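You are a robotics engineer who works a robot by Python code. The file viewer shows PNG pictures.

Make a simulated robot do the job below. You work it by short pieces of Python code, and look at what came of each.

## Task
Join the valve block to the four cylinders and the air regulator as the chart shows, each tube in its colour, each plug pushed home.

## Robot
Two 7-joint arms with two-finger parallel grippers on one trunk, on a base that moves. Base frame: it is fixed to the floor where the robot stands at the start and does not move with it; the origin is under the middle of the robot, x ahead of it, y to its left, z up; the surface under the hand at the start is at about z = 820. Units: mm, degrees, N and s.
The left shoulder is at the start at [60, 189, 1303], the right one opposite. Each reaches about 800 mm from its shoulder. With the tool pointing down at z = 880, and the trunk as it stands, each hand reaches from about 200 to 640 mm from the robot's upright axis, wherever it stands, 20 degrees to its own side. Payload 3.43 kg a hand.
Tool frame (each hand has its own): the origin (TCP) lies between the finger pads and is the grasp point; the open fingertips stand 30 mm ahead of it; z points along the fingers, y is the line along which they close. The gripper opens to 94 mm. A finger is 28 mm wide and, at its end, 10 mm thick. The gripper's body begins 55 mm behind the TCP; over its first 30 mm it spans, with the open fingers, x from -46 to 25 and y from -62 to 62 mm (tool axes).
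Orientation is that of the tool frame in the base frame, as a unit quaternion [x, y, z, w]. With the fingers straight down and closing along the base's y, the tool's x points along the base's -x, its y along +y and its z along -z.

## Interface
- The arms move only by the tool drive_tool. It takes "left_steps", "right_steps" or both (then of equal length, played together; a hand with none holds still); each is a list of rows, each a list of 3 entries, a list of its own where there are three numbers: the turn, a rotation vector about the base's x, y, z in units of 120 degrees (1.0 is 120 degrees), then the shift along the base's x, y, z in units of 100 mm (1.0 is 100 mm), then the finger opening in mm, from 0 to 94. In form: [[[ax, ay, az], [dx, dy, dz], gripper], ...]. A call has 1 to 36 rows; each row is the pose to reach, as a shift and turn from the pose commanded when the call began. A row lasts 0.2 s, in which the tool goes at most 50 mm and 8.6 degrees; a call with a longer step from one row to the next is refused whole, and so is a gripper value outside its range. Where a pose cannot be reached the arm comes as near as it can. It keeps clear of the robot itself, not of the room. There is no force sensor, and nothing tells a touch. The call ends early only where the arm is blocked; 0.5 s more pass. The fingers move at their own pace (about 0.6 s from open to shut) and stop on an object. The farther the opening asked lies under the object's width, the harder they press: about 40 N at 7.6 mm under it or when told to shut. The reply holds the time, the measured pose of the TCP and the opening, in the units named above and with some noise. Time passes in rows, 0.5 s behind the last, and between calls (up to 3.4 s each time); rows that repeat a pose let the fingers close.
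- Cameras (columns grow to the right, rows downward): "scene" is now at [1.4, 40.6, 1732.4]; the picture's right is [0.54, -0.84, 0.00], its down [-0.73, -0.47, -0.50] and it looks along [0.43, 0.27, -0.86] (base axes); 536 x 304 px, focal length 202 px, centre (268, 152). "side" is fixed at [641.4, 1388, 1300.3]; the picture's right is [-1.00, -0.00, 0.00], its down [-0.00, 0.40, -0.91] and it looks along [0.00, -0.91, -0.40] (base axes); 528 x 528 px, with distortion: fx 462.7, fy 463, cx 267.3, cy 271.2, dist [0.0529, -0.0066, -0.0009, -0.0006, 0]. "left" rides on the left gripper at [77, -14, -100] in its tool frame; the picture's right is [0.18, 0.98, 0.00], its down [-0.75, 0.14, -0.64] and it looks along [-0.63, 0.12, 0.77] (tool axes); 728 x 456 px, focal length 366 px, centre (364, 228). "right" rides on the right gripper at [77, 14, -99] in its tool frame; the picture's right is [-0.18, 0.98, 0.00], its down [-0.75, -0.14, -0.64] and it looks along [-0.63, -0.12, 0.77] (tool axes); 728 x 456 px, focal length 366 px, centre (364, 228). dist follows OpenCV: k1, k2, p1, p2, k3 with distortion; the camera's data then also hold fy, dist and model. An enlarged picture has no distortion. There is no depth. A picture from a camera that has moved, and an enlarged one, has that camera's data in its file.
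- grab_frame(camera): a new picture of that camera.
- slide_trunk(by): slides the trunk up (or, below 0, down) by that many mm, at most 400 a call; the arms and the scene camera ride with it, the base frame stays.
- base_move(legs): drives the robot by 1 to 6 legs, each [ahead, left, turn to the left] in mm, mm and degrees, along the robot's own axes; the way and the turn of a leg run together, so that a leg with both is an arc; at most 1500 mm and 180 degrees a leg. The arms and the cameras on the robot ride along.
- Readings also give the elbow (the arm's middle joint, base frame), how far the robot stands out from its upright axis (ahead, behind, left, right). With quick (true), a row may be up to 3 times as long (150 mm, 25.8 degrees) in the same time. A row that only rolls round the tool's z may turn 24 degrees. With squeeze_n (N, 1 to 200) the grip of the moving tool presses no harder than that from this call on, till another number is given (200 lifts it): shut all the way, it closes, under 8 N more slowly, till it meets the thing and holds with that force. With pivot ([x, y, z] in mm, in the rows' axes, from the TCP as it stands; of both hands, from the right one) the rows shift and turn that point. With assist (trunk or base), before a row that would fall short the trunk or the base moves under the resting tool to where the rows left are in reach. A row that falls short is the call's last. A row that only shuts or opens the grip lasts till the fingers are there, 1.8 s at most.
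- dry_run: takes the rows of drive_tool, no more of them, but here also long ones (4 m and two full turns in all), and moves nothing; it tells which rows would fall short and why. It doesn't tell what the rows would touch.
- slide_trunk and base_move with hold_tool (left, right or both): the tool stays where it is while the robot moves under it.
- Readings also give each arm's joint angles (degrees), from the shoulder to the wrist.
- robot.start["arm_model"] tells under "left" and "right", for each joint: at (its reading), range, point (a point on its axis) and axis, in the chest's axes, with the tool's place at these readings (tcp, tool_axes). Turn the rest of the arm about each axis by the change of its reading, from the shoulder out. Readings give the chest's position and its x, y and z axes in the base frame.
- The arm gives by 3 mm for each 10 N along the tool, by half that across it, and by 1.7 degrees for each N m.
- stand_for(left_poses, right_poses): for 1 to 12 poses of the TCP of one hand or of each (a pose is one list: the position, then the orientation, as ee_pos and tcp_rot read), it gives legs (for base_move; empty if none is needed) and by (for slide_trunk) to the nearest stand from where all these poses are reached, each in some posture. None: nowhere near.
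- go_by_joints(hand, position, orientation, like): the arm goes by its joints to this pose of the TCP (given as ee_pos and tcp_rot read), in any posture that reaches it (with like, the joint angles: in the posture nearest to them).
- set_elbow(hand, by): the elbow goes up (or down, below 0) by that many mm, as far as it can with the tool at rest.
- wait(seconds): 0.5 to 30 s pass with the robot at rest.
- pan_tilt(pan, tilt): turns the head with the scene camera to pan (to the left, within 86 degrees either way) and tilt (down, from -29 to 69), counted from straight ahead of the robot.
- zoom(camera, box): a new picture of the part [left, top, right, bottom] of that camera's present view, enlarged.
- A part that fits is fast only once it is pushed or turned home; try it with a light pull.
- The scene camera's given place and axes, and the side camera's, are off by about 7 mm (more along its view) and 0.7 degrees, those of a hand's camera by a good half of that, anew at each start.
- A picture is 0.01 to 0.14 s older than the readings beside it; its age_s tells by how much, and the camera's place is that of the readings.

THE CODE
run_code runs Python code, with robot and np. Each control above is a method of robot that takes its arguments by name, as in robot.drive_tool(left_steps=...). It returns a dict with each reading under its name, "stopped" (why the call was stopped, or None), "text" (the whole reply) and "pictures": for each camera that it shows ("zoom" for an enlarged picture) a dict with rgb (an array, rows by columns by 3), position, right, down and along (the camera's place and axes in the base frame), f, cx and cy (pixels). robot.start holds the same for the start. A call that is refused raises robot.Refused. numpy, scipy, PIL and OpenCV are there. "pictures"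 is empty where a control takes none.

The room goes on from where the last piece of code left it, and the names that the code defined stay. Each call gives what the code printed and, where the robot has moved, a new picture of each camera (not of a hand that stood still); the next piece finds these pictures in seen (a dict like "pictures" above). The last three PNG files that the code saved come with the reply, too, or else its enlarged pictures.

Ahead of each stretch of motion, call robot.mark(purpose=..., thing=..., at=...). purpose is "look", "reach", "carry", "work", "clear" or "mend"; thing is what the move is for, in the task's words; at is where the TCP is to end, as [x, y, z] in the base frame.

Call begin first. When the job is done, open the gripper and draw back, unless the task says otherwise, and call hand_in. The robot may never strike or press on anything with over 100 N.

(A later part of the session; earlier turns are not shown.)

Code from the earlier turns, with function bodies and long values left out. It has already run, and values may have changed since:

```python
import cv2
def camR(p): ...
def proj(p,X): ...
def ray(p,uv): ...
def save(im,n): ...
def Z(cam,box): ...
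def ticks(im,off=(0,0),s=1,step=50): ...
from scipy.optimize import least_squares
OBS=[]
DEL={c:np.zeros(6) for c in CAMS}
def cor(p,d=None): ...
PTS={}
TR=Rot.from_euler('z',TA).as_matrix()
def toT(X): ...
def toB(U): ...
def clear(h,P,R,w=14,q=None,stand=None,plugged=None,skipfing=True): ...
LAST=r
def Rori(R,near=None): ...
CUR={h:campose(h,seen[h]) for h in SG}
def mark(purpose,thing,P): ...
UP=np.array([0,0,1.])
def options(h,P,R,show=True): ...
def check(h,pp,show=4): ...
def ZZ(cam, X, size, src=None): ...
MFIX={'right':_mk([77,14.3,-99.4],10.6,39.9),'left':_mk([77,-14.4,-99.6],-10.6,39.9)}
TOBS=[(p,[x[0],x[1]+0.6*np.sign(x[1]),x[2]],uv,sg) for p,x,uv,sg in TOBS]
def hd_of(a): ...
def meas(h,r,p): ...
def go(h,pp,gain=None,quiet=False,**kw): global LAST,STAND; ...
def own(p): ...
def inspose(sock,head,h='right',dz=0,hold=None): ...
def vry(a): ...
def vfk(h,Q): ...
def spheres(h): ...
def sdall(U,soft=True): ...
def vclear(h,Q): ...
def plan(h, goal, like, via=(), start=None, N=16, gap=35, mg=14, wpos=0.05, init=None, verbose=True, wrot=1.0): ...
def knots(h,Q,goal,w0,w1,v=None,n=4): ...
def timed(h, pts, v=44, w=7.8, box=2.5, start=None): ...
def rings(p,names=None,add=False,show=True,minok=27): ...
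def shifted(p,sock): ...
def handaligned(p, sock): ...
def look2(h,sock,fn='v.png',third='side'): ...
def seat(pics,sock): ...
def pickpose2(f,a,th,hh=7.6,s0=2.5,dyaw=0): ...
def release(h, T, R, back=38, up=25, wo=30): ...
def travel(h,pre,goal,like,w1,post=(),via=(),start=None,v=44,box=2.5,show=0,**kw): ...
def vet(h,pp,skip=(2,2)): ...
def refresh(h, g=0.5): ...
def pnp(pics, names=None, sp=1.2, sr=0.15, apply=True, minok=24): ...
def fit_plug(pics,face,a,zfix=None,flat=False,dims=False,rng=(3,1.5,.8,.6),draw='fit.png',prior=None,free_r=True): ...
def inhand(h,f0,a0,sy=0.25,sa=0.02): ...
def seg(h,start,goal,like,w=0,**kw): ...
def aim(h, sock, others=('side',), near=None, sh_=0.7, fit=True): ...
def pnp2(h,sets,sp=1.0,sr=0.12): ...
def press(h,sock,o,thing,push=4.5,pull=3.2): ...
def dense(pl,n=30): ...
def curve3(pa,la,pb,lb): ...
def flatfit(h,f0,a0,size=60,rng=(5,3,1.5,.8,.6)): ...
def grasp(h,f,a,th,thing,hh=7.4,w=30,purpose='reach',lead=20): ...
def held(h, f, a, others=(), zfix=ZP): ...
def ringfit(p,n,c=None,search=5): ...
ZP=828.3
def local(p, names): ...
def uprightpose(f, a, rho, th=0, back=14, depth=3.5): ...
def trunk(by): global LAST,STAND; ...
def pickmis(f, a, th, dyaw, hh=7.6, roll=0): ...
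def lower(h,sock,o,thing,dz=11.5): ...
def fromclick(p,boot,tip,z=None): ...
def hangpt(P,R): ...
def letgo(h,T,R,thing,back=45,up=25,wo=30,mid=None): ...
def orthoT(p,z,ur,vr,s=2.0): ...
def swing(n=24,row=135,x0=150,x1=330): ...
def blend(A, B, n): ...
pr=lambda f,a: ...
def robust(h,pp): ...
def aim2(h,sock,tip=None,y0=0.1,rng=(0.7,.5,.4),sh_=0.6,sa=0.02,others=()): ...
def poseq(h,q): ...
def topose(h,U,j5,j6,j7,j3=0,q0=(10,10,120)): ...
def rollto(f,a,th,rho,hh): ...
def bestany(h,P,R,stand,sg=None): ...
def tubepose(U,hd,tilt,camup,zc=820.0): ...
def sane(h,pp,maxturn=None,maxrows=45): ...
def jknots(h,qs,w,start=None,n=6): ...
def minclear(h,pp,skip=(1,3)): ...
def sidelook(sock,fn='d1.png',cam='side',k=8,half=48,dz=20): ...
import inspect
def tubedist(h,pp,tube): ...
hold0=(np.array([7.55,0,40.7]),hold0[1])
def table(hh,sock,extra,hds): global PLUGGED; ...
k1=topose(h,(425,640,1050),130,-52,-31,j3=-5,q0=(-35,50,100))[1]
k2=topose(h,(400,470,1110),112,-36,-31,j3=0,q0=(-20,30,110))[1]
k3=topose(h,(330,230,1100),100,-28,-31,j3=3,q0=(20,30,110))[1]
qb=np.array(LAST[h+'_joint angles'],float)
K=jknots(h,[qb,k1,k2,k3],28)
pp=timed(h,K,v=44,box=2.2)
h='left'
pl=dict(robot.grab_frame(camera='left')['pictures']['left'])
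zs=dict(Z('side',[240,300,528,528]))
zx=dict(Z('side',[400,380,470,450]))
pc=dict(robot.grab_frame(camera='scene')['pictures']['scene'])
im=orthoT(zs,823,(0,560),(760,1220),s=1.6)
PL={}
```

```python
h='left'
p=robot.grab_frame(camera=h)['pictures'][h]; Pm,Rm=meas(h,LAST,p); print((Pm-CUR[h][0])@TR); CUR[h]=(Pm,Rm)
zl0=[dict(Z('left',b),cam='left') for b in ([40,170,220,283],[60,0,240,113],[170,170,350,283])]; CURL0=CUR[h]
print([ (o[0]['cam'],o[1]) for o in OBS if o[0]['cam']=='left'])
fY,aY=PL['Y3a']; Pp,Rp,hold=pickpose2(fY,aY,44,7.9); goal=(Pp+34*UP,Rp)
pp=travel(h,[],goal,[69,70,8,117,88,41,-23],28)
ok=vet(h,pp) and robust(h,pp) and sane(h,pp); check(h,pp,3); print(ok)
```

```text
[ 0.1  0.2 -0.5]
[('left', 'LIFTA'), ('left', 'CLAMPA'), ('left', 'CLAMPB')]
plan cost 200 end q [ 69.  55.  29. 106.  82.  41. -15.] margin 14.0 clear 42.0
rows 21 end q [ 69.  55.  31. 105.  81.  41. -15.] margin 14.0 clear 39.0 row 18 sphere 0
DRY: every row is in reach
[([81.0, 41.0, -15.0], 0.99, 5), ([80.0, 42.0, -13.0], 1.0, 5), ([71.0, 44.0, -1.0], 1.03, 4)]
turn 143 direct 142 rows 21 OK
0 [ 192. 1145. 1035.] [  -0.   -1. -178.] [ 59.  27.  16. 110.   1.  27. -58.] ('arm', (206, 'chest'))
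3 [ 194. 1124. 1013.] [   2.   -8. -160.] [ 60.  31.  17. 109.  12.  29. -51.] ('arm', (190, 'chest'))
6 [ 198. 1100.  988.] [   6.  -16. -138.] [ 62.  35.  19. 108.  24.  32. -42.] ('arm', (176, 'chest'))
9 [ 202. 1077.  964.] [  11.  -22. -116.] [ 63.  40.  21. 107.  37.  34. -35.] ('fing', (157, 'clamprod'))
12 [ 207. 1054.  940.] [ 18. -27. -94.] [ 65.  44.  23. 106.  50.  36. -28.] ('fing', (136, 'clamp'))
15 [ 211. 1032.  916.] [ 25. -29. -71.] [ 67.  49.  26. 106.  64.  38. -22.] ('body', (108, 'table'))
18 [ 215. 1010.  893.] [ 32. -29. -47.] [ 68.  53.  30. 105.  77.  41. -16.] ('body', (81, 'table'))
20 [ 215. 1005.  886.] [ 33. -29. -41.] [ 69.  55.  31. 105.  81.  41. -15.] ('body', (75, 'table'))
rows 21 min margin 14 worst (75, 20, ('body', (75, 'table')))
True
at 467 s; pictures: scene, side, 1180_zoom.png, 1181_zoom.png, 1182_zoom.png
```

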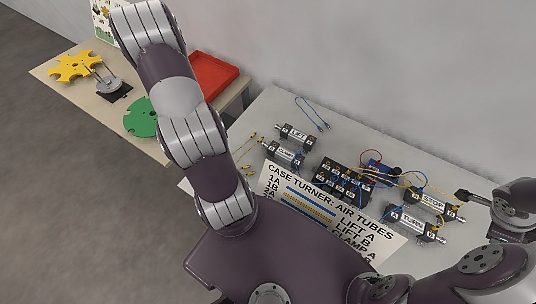

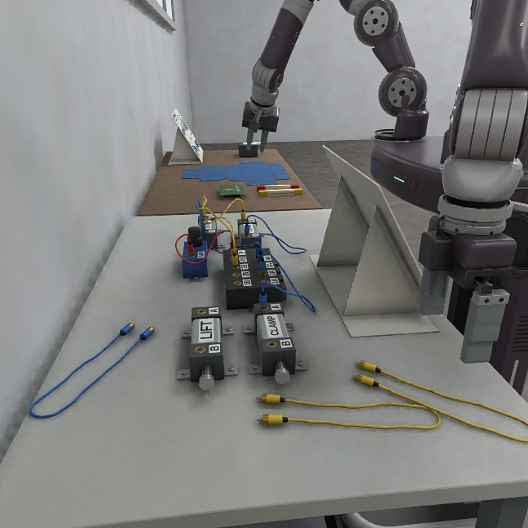

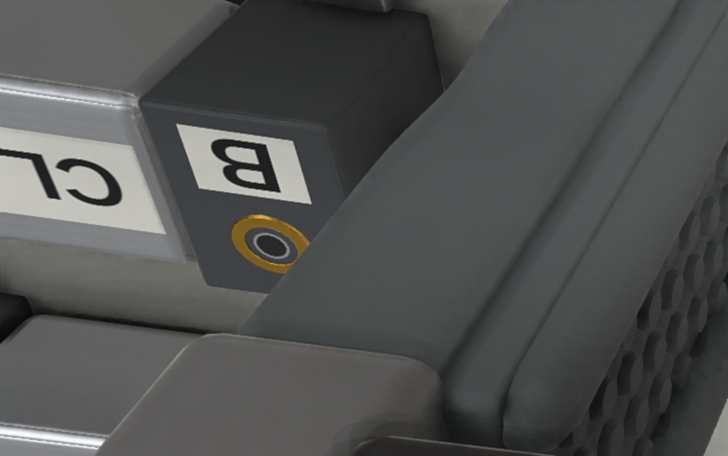

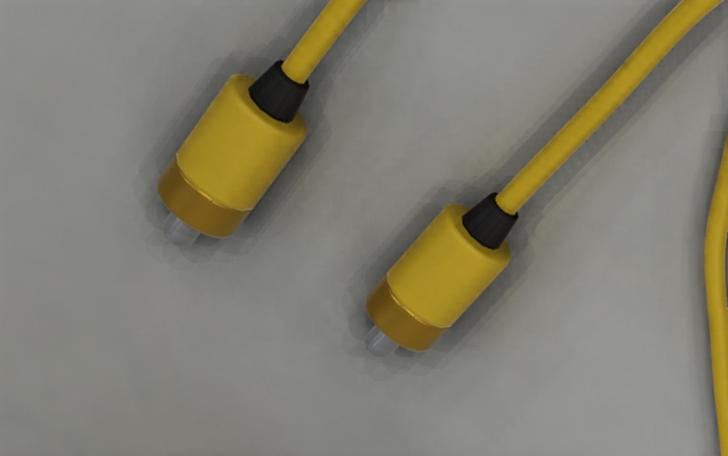

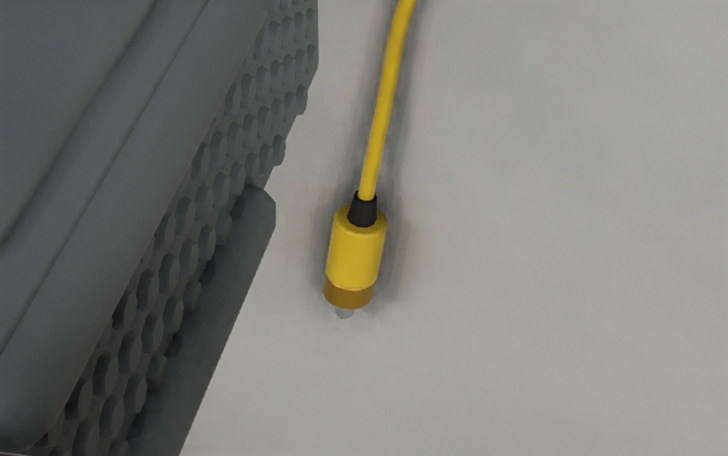

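```python
zl0f=[dict(Z('left',b),cam='left') for b in ([150,100,330,213],[420,140,600,253],[110,280,290,393],[480,310,660,423])]
print([(t[0]['cam'],t[1],t[2],t[3]) for t in TOBS])
mark('reach','yellow tube plug for CLAMP B',goal[0]); r=go(h,pp)
save(np.zeros((8,8,3),np.uint8),'x.png')
```

```text
[('right', [14.2, np.float64(-17.650000000000002), 29.8], (941, 434), 4), ('right', [14.2, np.float64(17.650000000000002), 29.8], (1214, 386), 4), ('right', [14.2, np.float64(47.75), 29.8], (849, 48), 3), ('right', [14.2, np.float64(-47.75), 29.8], (363, 134), 3), ('right', [-14.2, np.float64(-47.75), 29.8], (413, 238), 4), ('left', [14.2, np.float64(-47.75), 29.8], (743, 375), 4)]
t 472.7 at [ 214.3 1004.5  886.1] err [-2.  -0.6  0.2] [0.06, 0.04, 0.02] grip 28.4 q [ 69.  53.  33. 104.  80.  42. -14.] chest z 1235.8 []
at 473 s; pictures: scene, left, side, x.png
```

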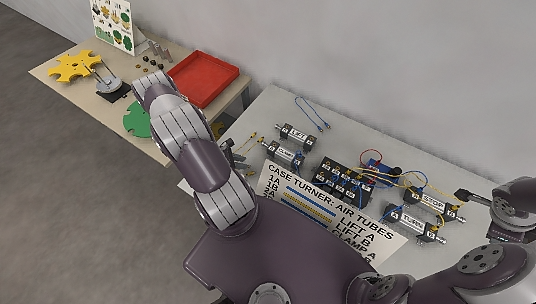

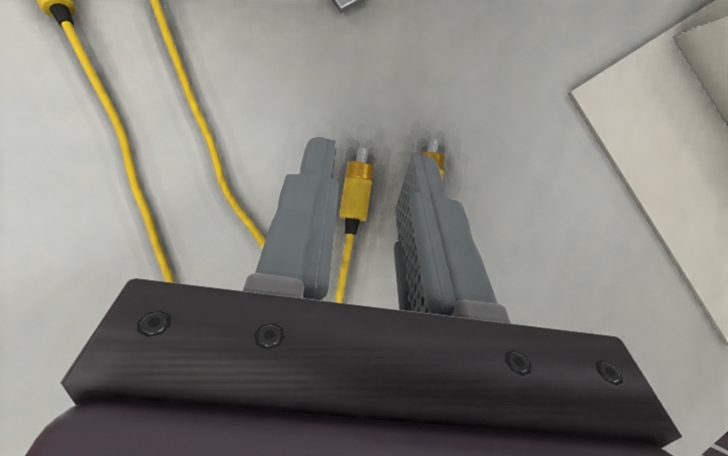

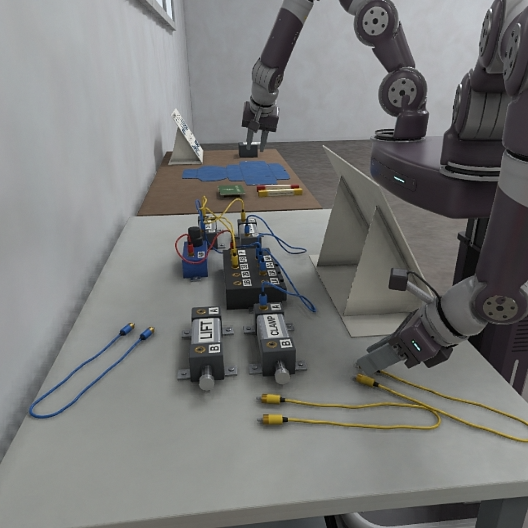

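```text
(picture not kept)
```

```python
ws={'left':[],'right':[]}
for i in range(6):
    r_=robot.grab_frame(camera='left')
    for k in ws:
        if k+'_gripper_width' in r_: ws[k].append(r_[k+'_gripper_width'])
print(ws, list(r_.keys()))
bl=[250,120,530,295]; br=[728-530,112,728-250,287]
zL=dict(Z('left',bl),cam='left'); zR=dict(Z('right',br),cam='right')
save(np.concatenate([ticks(zL['rgb']),ticks(np.ascontiguousarray(zR['rgb'][:,::-1]))],0),'a.png')
print(zL['f'],zL['cx'],zL['cy'],zR['f'],zR['cx'],zR['cy'])
print(np.degrees(DEL['left'][:3]).round(2).tolist(),DEL['left'][3:],np.degrees(DEL['right'][:3]).round(2).tolist(),DEL['right'][3:])
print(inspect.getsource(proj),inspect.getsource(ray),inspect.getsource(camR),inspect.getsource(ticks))
```

```text
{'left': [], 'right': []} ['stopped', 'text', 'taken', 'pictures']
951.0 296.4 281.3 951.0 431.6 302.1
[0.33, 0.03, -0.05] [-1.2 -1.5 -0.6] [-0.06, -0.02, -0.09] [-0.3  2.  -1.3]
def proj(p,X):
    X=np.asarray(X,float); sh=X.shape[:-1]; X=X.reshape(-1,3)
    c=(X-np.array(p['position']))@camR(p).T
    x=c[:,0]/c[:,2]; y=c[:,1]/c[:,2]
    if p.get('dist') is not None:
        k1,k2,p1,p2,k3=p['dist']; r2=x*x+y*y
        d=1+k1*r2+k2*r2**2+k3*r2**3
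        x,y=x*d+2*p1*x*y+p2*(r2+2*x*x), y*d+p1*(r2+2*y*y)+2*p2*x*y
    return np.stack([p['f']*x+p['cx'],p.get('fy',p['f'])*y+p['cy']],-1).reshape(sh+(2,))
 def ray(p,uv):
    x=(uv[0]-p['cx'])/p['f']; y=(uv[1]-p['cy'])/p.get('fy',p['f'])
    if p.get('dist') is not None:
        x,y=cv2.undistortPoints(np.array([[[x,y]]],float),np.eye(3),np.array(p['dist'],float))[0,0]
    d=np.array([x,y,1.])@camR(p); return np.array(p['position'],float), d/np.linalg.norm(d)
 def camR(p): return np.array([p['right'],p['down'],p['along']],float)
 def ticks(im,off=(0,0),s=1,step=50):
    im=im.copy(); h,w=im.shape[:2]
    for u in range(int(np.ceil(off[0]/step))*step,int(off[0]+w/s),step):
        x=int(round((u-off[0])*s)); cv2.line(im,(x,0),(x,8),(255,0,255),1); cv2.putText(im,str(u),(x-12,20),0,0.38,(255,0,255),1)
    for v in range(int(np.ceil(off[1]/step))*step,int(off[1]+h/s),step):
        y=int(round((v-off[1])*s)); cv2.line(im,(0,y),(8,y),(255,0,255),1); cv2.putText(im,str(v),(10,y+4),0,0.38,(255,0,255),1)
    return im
at 473 s; pictures: a.png
```

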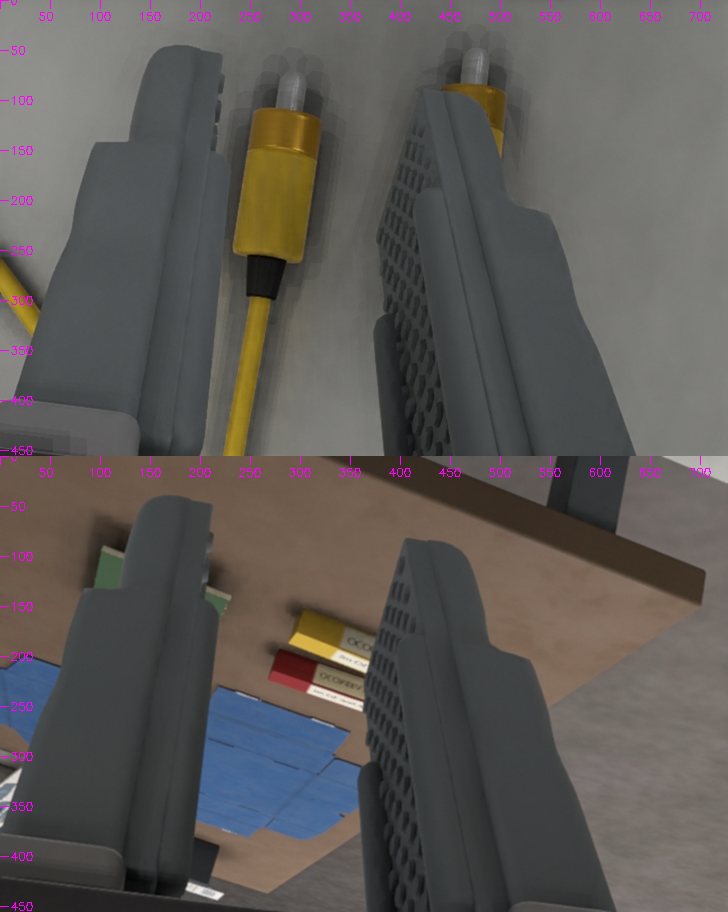

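```python
def toolcam(p):
    t,Rm=MFIX[p['cam']]; q={k:p[k] for k in ('f','cx','cy','cam')}; q['position']=t.copy(); q['right'],q['down'],q['along']=Rm.T; return q
def onx(c,uv,x):
    o,d=ray(c,uv); return o+d*(x-o[0])/d[0]
fullR=dict(robot.grab_frame(camera='right')['pictures']['right'],cam='right'); fullL=dict(robot.grab_frame(camera='left')['pictures']['left'],cam='left')
cR=cor(toolcam(zR)); feats={}
for n,uv in dict(tipA=(212,48),tipB=(405,84),stepA=(86,134),stepB=(528,203),padA=(212,146),padB=(408,178)).items():
    feats[n]=onx(cR,(727-uv[0],uv[1]),14.3 if n[:3]=='tip' else 15.5)
cF=cor(toolcam(fullR))
for n,uv in dict(s1=(582,300),s2=(468,313),s3=(221,341),s4=(131,351)).items(): feats[n]=onx(cF,uv,21)
for n,x in feats.items(): print(n,x)
def zat(cam,Xt,full):
    uv=proj(cor(toolcam(full)),Xt); l=np.clip(uv[0]-60.7,0,728-121.4); t=np.clip(uv[1]-38,0,456-76); return dict(Z(cam,[l,t,l+121.4,t+76]),cam=cam)
MIR=np.array([1,-1,1.]); FP={}
def patch(p,X,k=20,half=6):
    # view in the plane x=const about X, columns along +-y
    s=1 if p['cam']=='left' else -1
    g=np.arange(-half*k,half*k)/k; Y,Zz=np.meshgrid(g,-g); P_=np.stack([np.full_like(Y,X[0]),X[1]+s*Y,X[2]+Zz*1.6],-1)
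    uv=proj(cor(toolcam(p)),P_).astype(np.float32); im=cv2.remap(p['rgb'],uv[...,0],uv[...,1],cv2.INTER_CUBIC).astype(float)
    lo,hi=np.percentile(im,[1,99]); return np.clip((im-lo)/(hi-lo)*255,0,255).astype(np.uint8)
for n,X in feats.items(): FP[n]=(zat('right',X,fullR),zat('left',X*MIR,fullL))
def sheet(fn='a.png'):
    cols=[]
    for n,X in feats.items():
        a=patch(FP[n][0],X); b=patch(FP[n][1],X*MIR)
        for im in (a,b): cv2.drawMarker(im,(120,120),(255,0,255),0,14,1)
        cols.append(np.concatenate([a,b],0))
    save(np.concatenate([np.concatenate(cols[:5],1),np.concatenate(cols[5:],1)],0),fn)
sheet()
```

```text
tipA [14.3 14.6 29. ]
tipB [ 14.3 -14.5  28.1]
stepA [15.5 27.8 -2.1]
stepB [ 15.5 -27.4  -1.8]
padA [15.5 12.8 -0.2]
padB [ 15.5 -11.9  -0.4]
s1 [ 21.   41.3 -61.7]
s2 [ 21.   22.2 -61.8]
s3 [ 21.  -24.3 -62. ]
s4 [ 21.  -43.2 -62. ]
at 473 s; pictures: a.png
```

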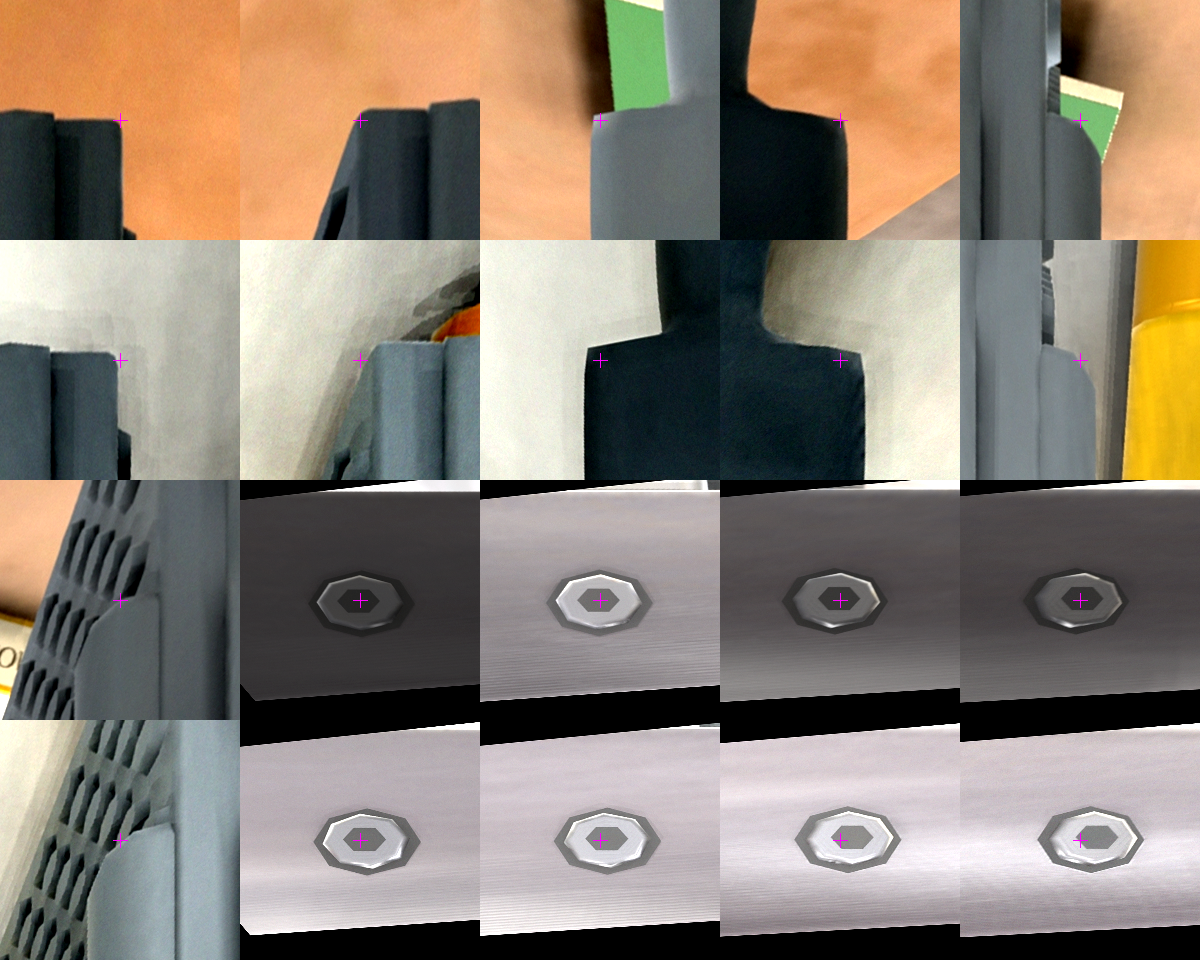

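```python
dpx=dict(tipA=(-4,-8),tipB=(13,-8),stepA=(-6,-8),stepB=(17,-8),padA=(-7,-9),padB=(15,-11),s1=(6,-2),s2=(8,-1),s3=(13,-1.5),s4=(15,-2))
DELL_old=DEL['left'].copy(); obsL=[]
for n,X in feats.items():
    Xl=X*MIR+np.array([0,dpx[n][0]/20,-dpx[n][1]/20*1.6]); uv=proj(cor(toolcam(FP[n][1])),Xl)
    Xt=X.copy()
    if n[0]=='s' and n[1] in '1234':
        c=cor(toolcam(FP[n][0])); Xt=onx(c,proj(c,X),25)
    obsL.append((n,FP[n][1],Xt*MIR,uv))
def res(v):
    r=[]
    for n,p,X,uv in obsL:
        X2=X.copy()
        if n[-1] in 'AB': X2[1]+=np.sign(X[1])*v[6]/2
        r.append((proj(cor(toolcam(p),v[:6]),X2)-uv)/1.5)
    r.append((v[:3]-DELL_old[:3])/np.radians(0.4)); r.append((v[3:6]-DELL_old[3:])/2); r.append([(v[6]-0.7)/0.4]); return np.concatenate(r)
s=least_squares(res,np.r_[DELL_old,0.7],x_scale='jac'); print(np.degrees(s.x[:3]).round(2).tolist(),s.x[3:].round(2).tolist(),'rms',np.sqrt((s.fun**2).mean()).round(2),'sd',np.sqrt(np.diag(np.linalg.inv(s.jac.T@s.jac)))[3:].round(2).tolist())
for o in OBS:
    if o[0]['cam']=='left': print(o[1],(proj(cor(o[0],DELL_old),PTS[o[1]])-o[2]).round(2).tolist(),(proj(cor(o[0],s.x[:6]),PTS[o[1]])-o[2]).round(2).tolist(),o[0]['f'])
DEL['left']=s.x[:6].copy()
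p=refresh(h); f,a=flatfit(h,*PL['Y3a']); fY,aY=f,a
z0=dict(zl0[1]); t_,Rm_=MFIX[h]; z0['position']=CURL0[0]+CURL0[1]@t_; z0['right'],z0['down'],z0['along']=(CURL0[1]@Rm_).T
f2,a2,b,qq=fit_plug([z0],f,a,zfix=ZP,flat=True,draw='b.png'); print('from the start pose',toT(f2),hd_of(a2),b,qq)
```

```text
[0.38, 0.15, -0.05] [-1.63, -1.08, -0.46, 0.84] rms 0.6 sd [0.09, 0.06, 0.04, 0.07]
LIFTA [0.36, -1.25] [-2.59, -1.0] 1097.4
CLAMPA [0.07, -1.32] [-2.99, -1.79] 1097.4
CLAMPB [0.19, -1.68] [-1.62, -1.93] 1097.4
settled [-0.3 -0.7 -0. ]
plug [240.7 981.9 828.3] -41.4 [np.float64(-0.1)] (40, 0.44)
from the start pose [240.8 983.5 828.3] -41.23153943673659 [np.float64(-0.2)] (40, 0.48)
at 473 s; pictures: fit.png, b.png
```

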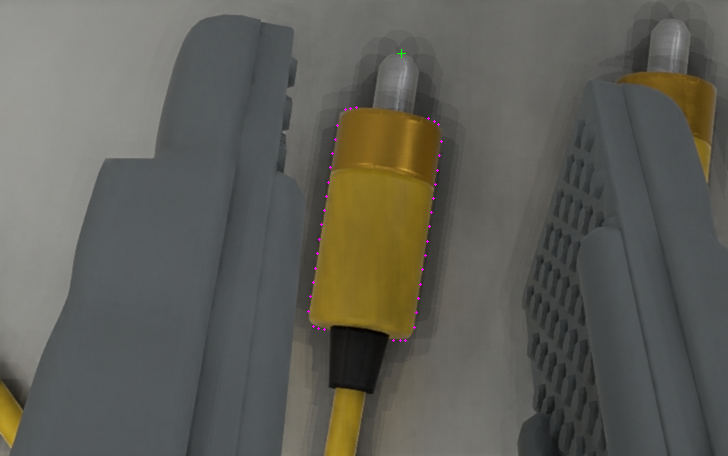

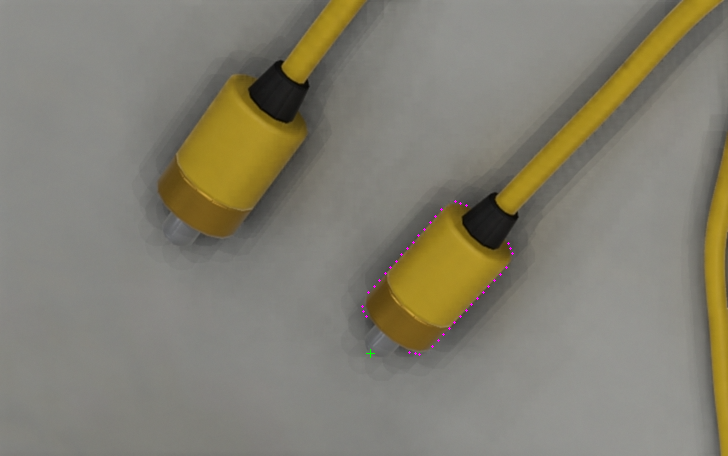

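```python
r=grasp(h,fY,aY,44,'yellow tube plug for CLAMP B',hh=7.9,w=24)
held(h,fY,aY)
```

```text
{'fing': (84, 'clamp2foot'), 'body': (41, 'table'), 'cam': (139, 'chart'), 'wrist': (83, 'table')}
DRY: every row is in reach
t 474.4 at [ 215.8 1004.5  852.2] err [1.2 0.7 0.3] [-0.05, 0.09, 0.16] grip 12.6 q [ 69.  60.  34.  97.  81.  41. -15.] chest z 1235.8 []
C0 z 820.5
in tool [7.36, 0.07, 41.42] [0.72, 0.002, 0.694] planned [7.79, 0.0, 40.55] [np.float64(-0.1)] (23, 0.71)
at 474 s; pictures: scene, left, side, fit.png
```

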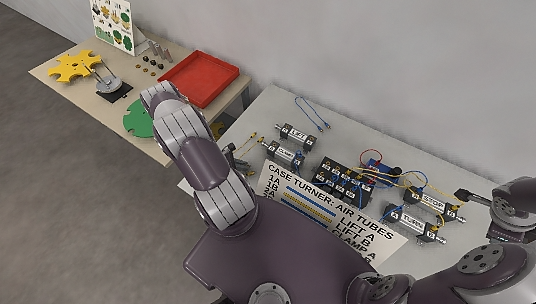

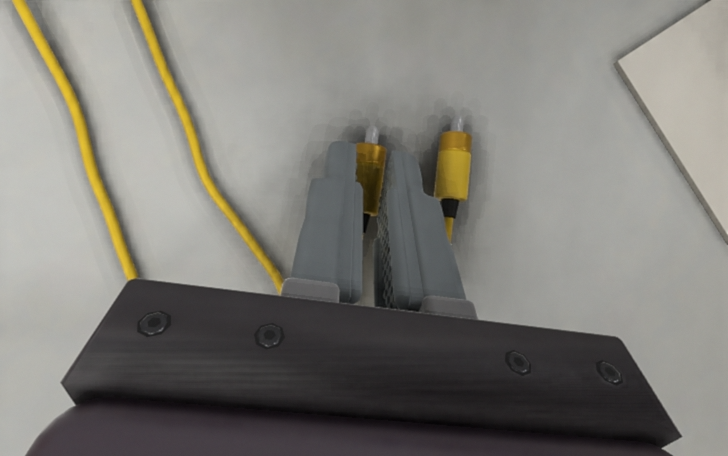

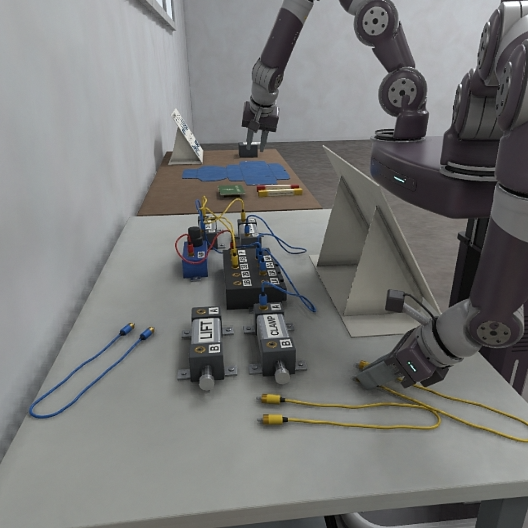

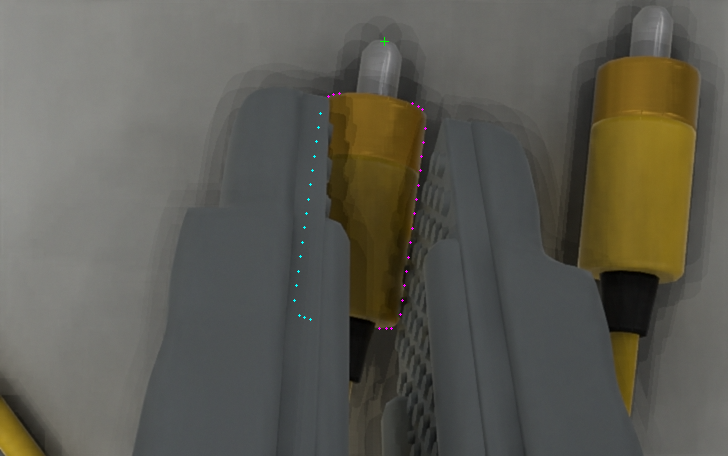

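```python
Pi,Ri=inspose('CLAMPB',120,h,dz=22); gpre=(Pi+22*UP,Ri)
P,R=CUR[h]; pre=[(P+22*UP,R,0)]
pp=travel(h,pre,gpre,[-7,72,0,85,140,-63,-21],0,post=[(Pi,Ri,0,20)],via=[toB((290,985,960))],box=2.5)
ok=vet(h,pp) and robust(h,pp) and sane(h,pp); check(h,pp,2); print(ok)
if ok and minclear(h,pp)>30 and plan.cost<500:
    mark('carry','yellow tube plug to CLAMP B',Pi); r=go(h,pp)
```

```text
plan cost 185 end q [ -7.  66.   5.  82. 141. -65. -23.] margin 18.0 clear 34.0
rows 16 end q [ -7.  79. -13.  89. 140. -63. -22.] margin 13.0 clear 29.0 row 13 sphere 3
DRY: every row is in reach
[([140.0, -63.0, -22.0], 0.89, 11), ([141.0, -65.0, -23.0], 0.88, 11), ([142.0, -68.0, -26.0], 0.91, 22)]
turn 92 direct 92 rows 16 OK
0 [ 217. 1005.  860.] [ 33. -29. -41.] [ 68.  58.  34.  99.  82.  41. -15.] ('body', (49, 'table'))
2 [ 236. 1005.  893.] [ 25. -23. -44.] [ 59.  47.  34. 106.  88.  34. -13.] ('fing', (83, 'clamp'))
4 [ 260. 1000.  913.] [ 15. -13. -48.] [ 45.  39.  33. 110.  96.  20. -10.] ('fing', (67, 'clamp'))
6 [285. 993. 930.] [  5.  -2. -52.] [ 31.  37.  27. 113. 101.   4.  -4.] ('fing', (57, 'clamp'))
8 [313. 980. 942.] [ -3.  11. -55.] [ 17.  52.  -2. 124. 114. -12.  -7.] ('fing', (49, 'clamp'))
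10 [345. 957. 946.] [-11.  23. -57.] [  5.  60.  -8. 115. 131. -33. -16.] ('fing', (43, 'clamp'))
12 [378. 926. 946.] [-20.  35. -59.] [ -4.  71. -12.  99. 138. -55. -21.] ('fing', (44, 'clamp'))
14 [390. 912. 931.] [-23.  40. -60.] [ -7.  78. -13.  90. 140. -63. -22.] ('fing', (30, 'clamp'))
15 [390. 912. 927.] [-23.  40. -60.] [ -7.  79. -13.  89. 140. -63. -22.] ('fing', (26, 'clamp'))
rows 16 min margin 13 worst (26, 15, ('fing', (26, 'clamp')))
True
arm room ((102, 'chart'), 7)
t 478.6 at [390.2 911.2 926.8] err [ 0.4 -0.9 -0.1] [-0.02, 0.31, -0.08] grip 12.6 q [ -7.  77. -10.  89. 140. -63. -22.] chest z 1236.3 []
at 479 s; pictures: scene, left, side
```

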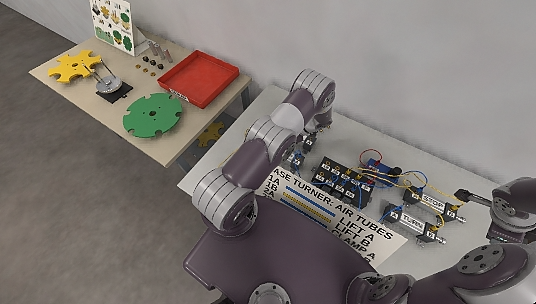

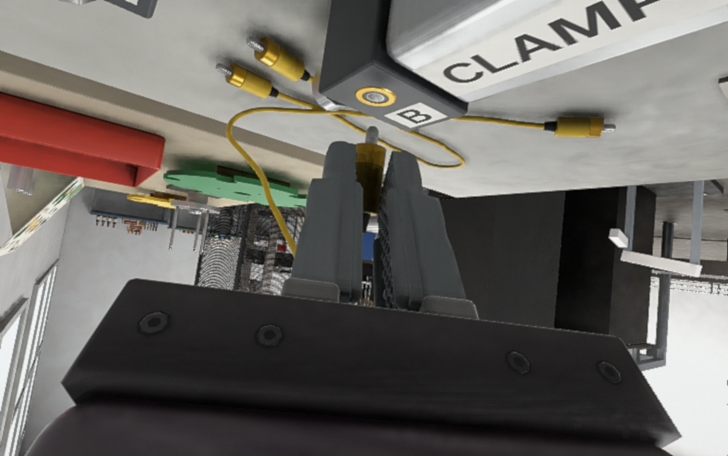

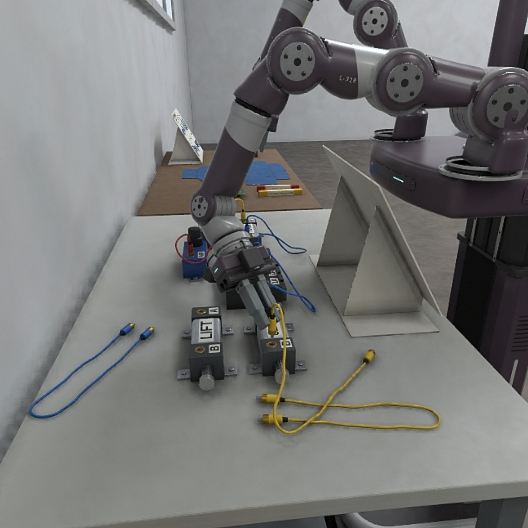

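```python
p=refresh(h); o,a_,o0=aim(h,'CLAMPB',others=('side',)); sidelook('CLAMPB',k=4,half=110,dz=16)
```

```text
settled [ 0.4 -1.1  0.8]
pnp ['CLAMPB'] shift [-0.6, -0.07, 0.63] turn [0.0, 0.01, 0.0] res 0.1 scales [np.float64(1.003)]
pnp [('CLAMPB', 1.003)] shift [-0.61, -0.08, 0.64] turn [0.0, 0.01, 0.0] res 0.1
prior [-0.46, -0.58, 22.61] axis [-0.003, -0.0, -1.0]
side ring off [0.01, 0.01] scale 0.99 36 0.21
fit   [-0.6, -0.09, 22.55] axis [0.014, -0.017, -1.0] [np.float64(-0.06), np.float64(-0.26)] (49, 0.43) in tool [7.06, -0.05, 41.82] [0.735, -0.006, 0.678]
marks [[442.0, 635.0], [441.0, 489.0], [441.0, 366.0], [441.0, 192.0], [440.0, 15.0]] per mm u [-14.1   1. ] v [1.8 7.8]
at 483 s; pictures: fit.png, d1.png
```

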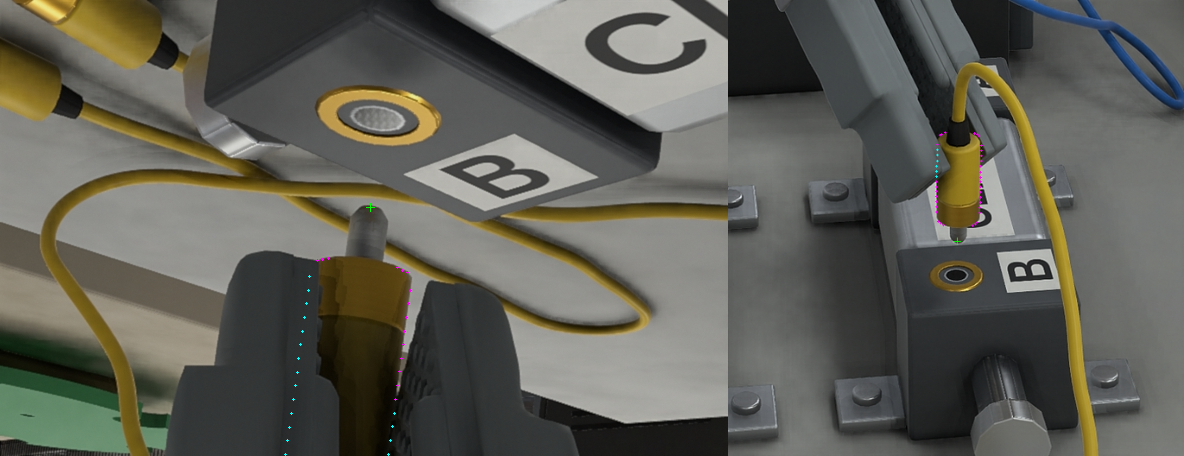

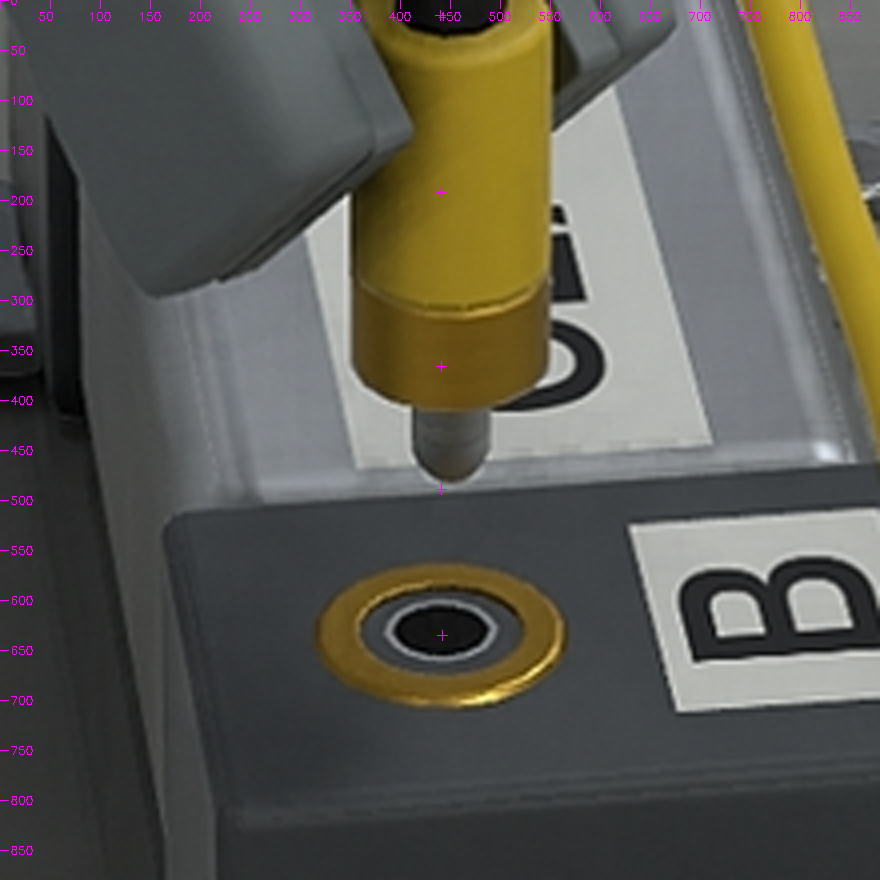

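```python
o=TR@np.array([-0.62,-0.35,22.5])
T,Rr,okp=press(h,'CLAMPB',o,'yellow tube plug',pull=2.6); zh,zsd=look2(h,'CLAMPB')
```

```text
t 485.1 at [390.2 911.5 900.4] err [ 0.4 -0.9  3.4] [0.44, 0.17, -0.06] grip 12.6 q [ -7.  81. -10.  85. 139. -63. -21.] chest z 1235.7 []
pressed: hand is [ 0.4 -0.9 -1.1] from the seat
t 486.5 at [390.2 911.5 907.5] err [ 1.2 -0.1 -2. ] [-0.58, 0.03, 0.09] grip 12.6 q [ -7.  80. -10.  86. 140. -62. -22.] chest z 1235.4 []
at 488 s; pictures: scene, left, side, v.png
```

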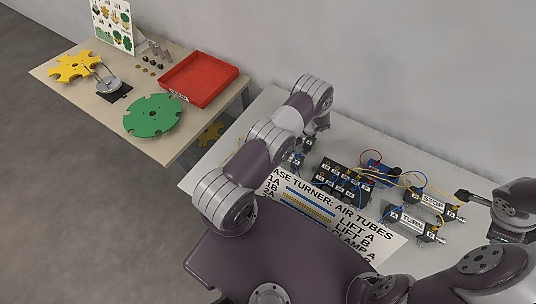

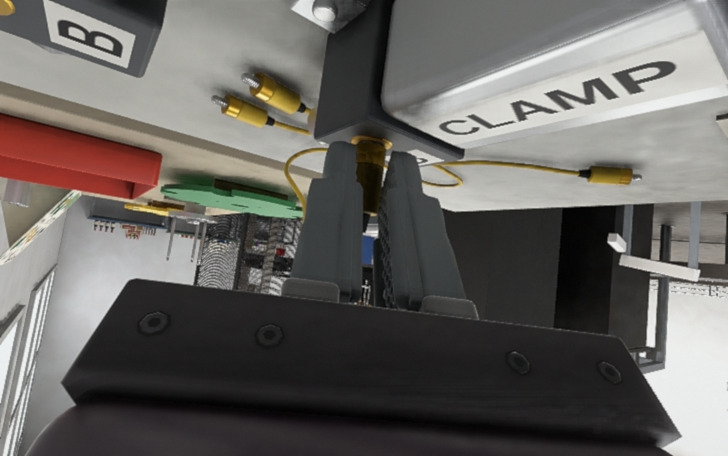

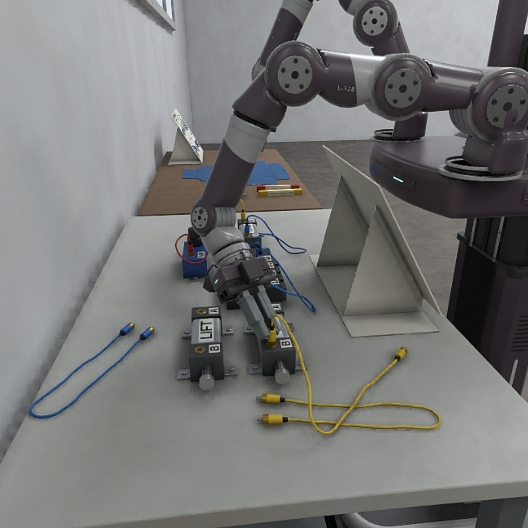

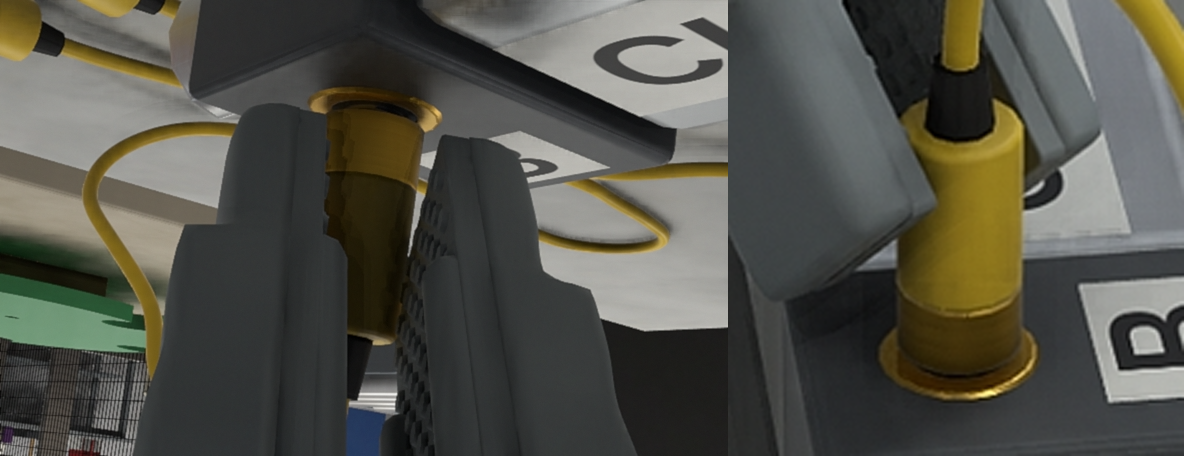

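```python
P,R=CUR[h]; p=refresh(h)
zq=ZZ('side',PTS['CLAMPB']+14*UP,50); zh=own(ZZ(h,PTS['CLAMPB']+14*UP,60))
f,a,b,qq=fit_plug([zq],PTS['CLAMPB']+1.0*UP,-UP,prior=lambda f_,a_:np.r_[((f_-PTS['CLAMPB'])@TR)[1]/0.1,(a_@TR)[1]/0.005],rng=(1.8,1.2,.8,.6)); print('side: face',((f-PTS['CLAMPB'])@TR).round(2).tolist(),(a@TR).round(3).tolist(),b,qq)
sidelook('CLAMPB',k=5,half=90,dz=14)
save(np.concatenate([zh['rgb'][60:260,250:500]],1).repeat(3,0).repeat(3,1),'a.png')
```

```text
settled [ 1.4 -0.4 -1.7]
side: face [0.13, -0.0, 1.53] [0.022, -0.0, -1.0] [np.float64(-0.21)] (28, 0.54)
marks [[452.0, 664.0], [452.0, 482.0], [451.0, 328.0], [451.0, 110.0], [451.0, -111.0]] per mm u [-17.7   1.2] v [2.2 9.8]
at 491 s; pictures: fit.png, d1.png, a.png
```

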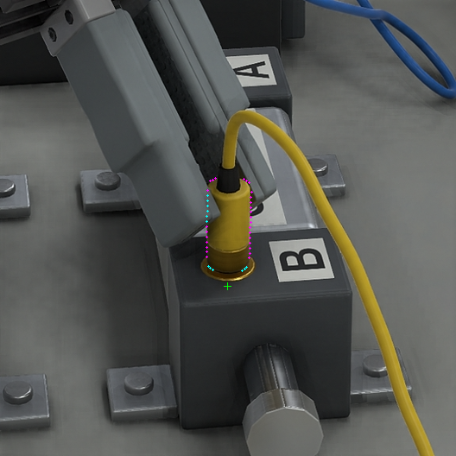

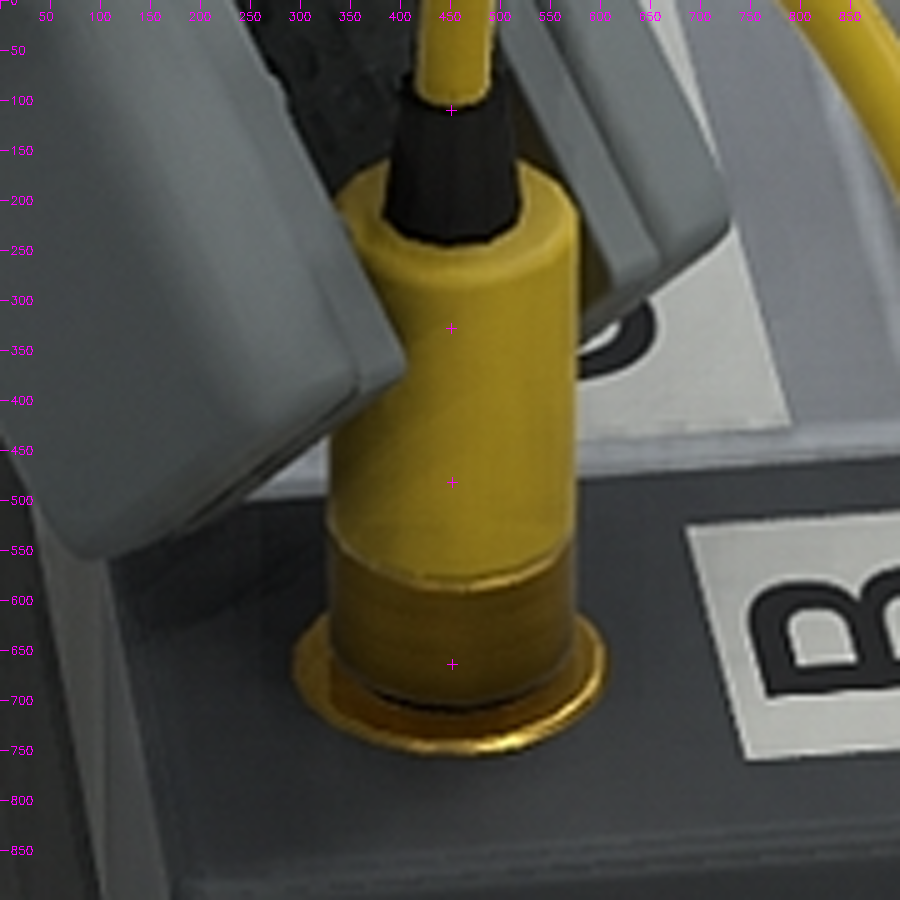

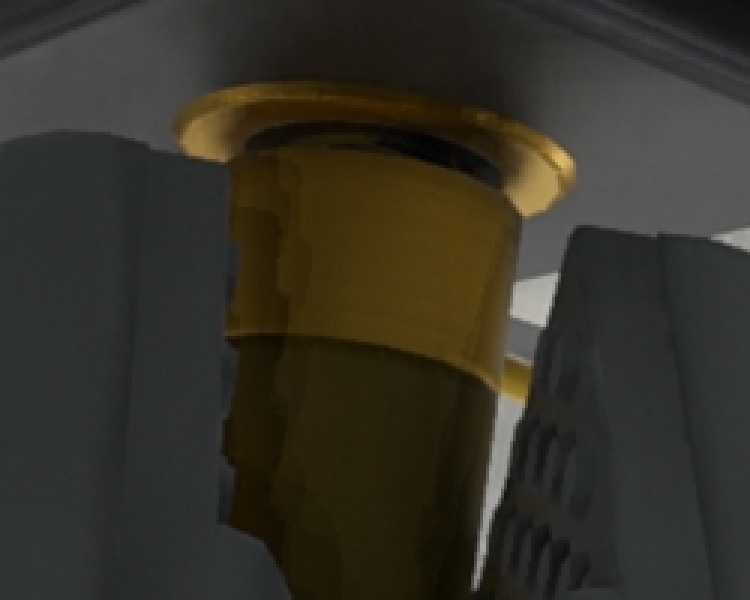

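```python
def gapside(sock,draw='fit.png'):
    zq=shifted(ZZ('side',PTS[sock]+14*UP,50),sock) if False else ZZ('side',PTS[sock]+14*UP,50)
    f,a,b,qq=fit_plug([zq],PTS[sock]+0.7*UP,-UP,prior=lambda f_,a_:np.r_[((f_-PTS[sock])@TR)[1]/0.1,(a_@TR)[1]/0.005],rng=(1.8,1.2,.8,.6),draw=draw); print('side: face',((f-PTS[sock])@TR).round(2).tolist(),(a@TR).round(3).tolist(),b,qq); return f,a
mark('work','yellow tube plug into CLAMP B',T)
r=go(h,[(T-1*UP,Rr,0),(T-4*UP,Rr,0),(T-6.5*UP,Rr,0)],gain=0)
gapside('CLAMPB',None); zh,zsd=look2(h,'CLAMPB')
```

```text
t 491.7 at [390.2 911.5 898.4] err [ 1.1 -0.9  5. ] [0.78, 0.33, -0.04] grip 12.6 q [ -7.  81. -10.  84. 140. -64. -21.] chest z 1235.2 []
side: face [0.28, 0.0, -0.38] [0.016, 0.002, -1.0] [np.float64(-0.09)] (31, 0.85)
at 492 s; pictures: scene, side, v.png
```

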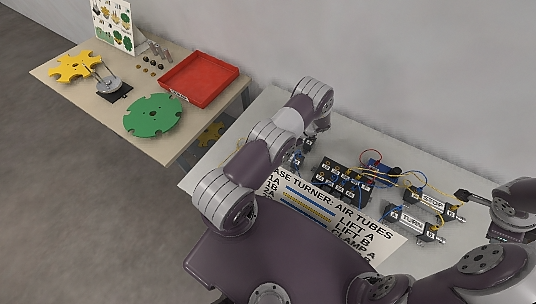

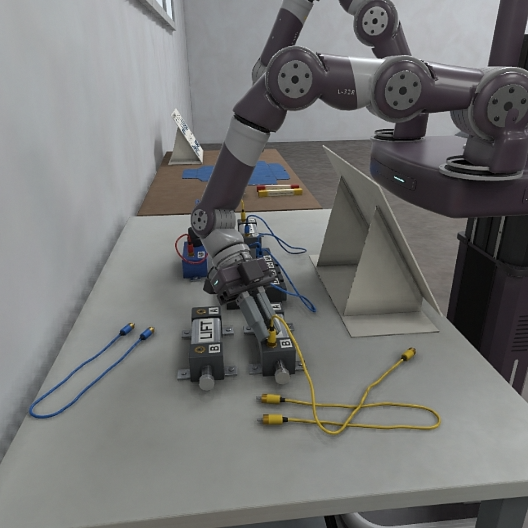

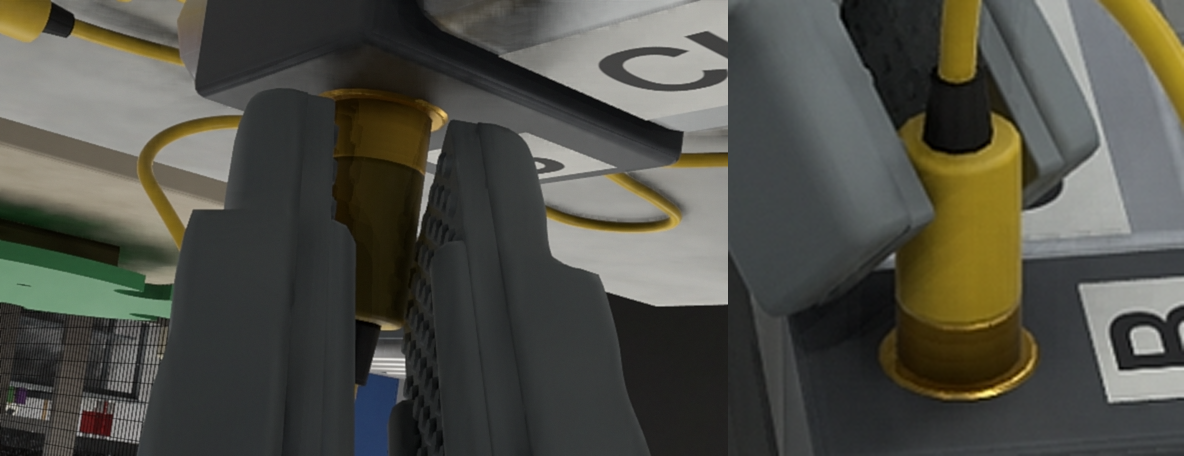

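```python
mark('work','yellow tube plug in CLAMP B, light pull',T+2.2*UP)
r=go(h,[(T-2*UP,Rr,0),(T+2.2*UP,Rr,0)],gain=0)
gapside('CLAMPB',None); zh,zsd=look2(h,'CLAMPB')
```

```text
t 492.3 at [390.2 911.5 907.1] err [ 1.6  0.4 -2.9] [-0.45, 0.01, -0.05] grip 12.6 q [ -7.  80.  -9.  86. 140. -62. -21.] chest z 1235.4 []
side: face [0.22, 0.0, -0.66] [0.018, 0.002, -1.0] [np.float64(-0.04)] (32, 0.95)
at 492 s; pictures: scene, side, v.png
```

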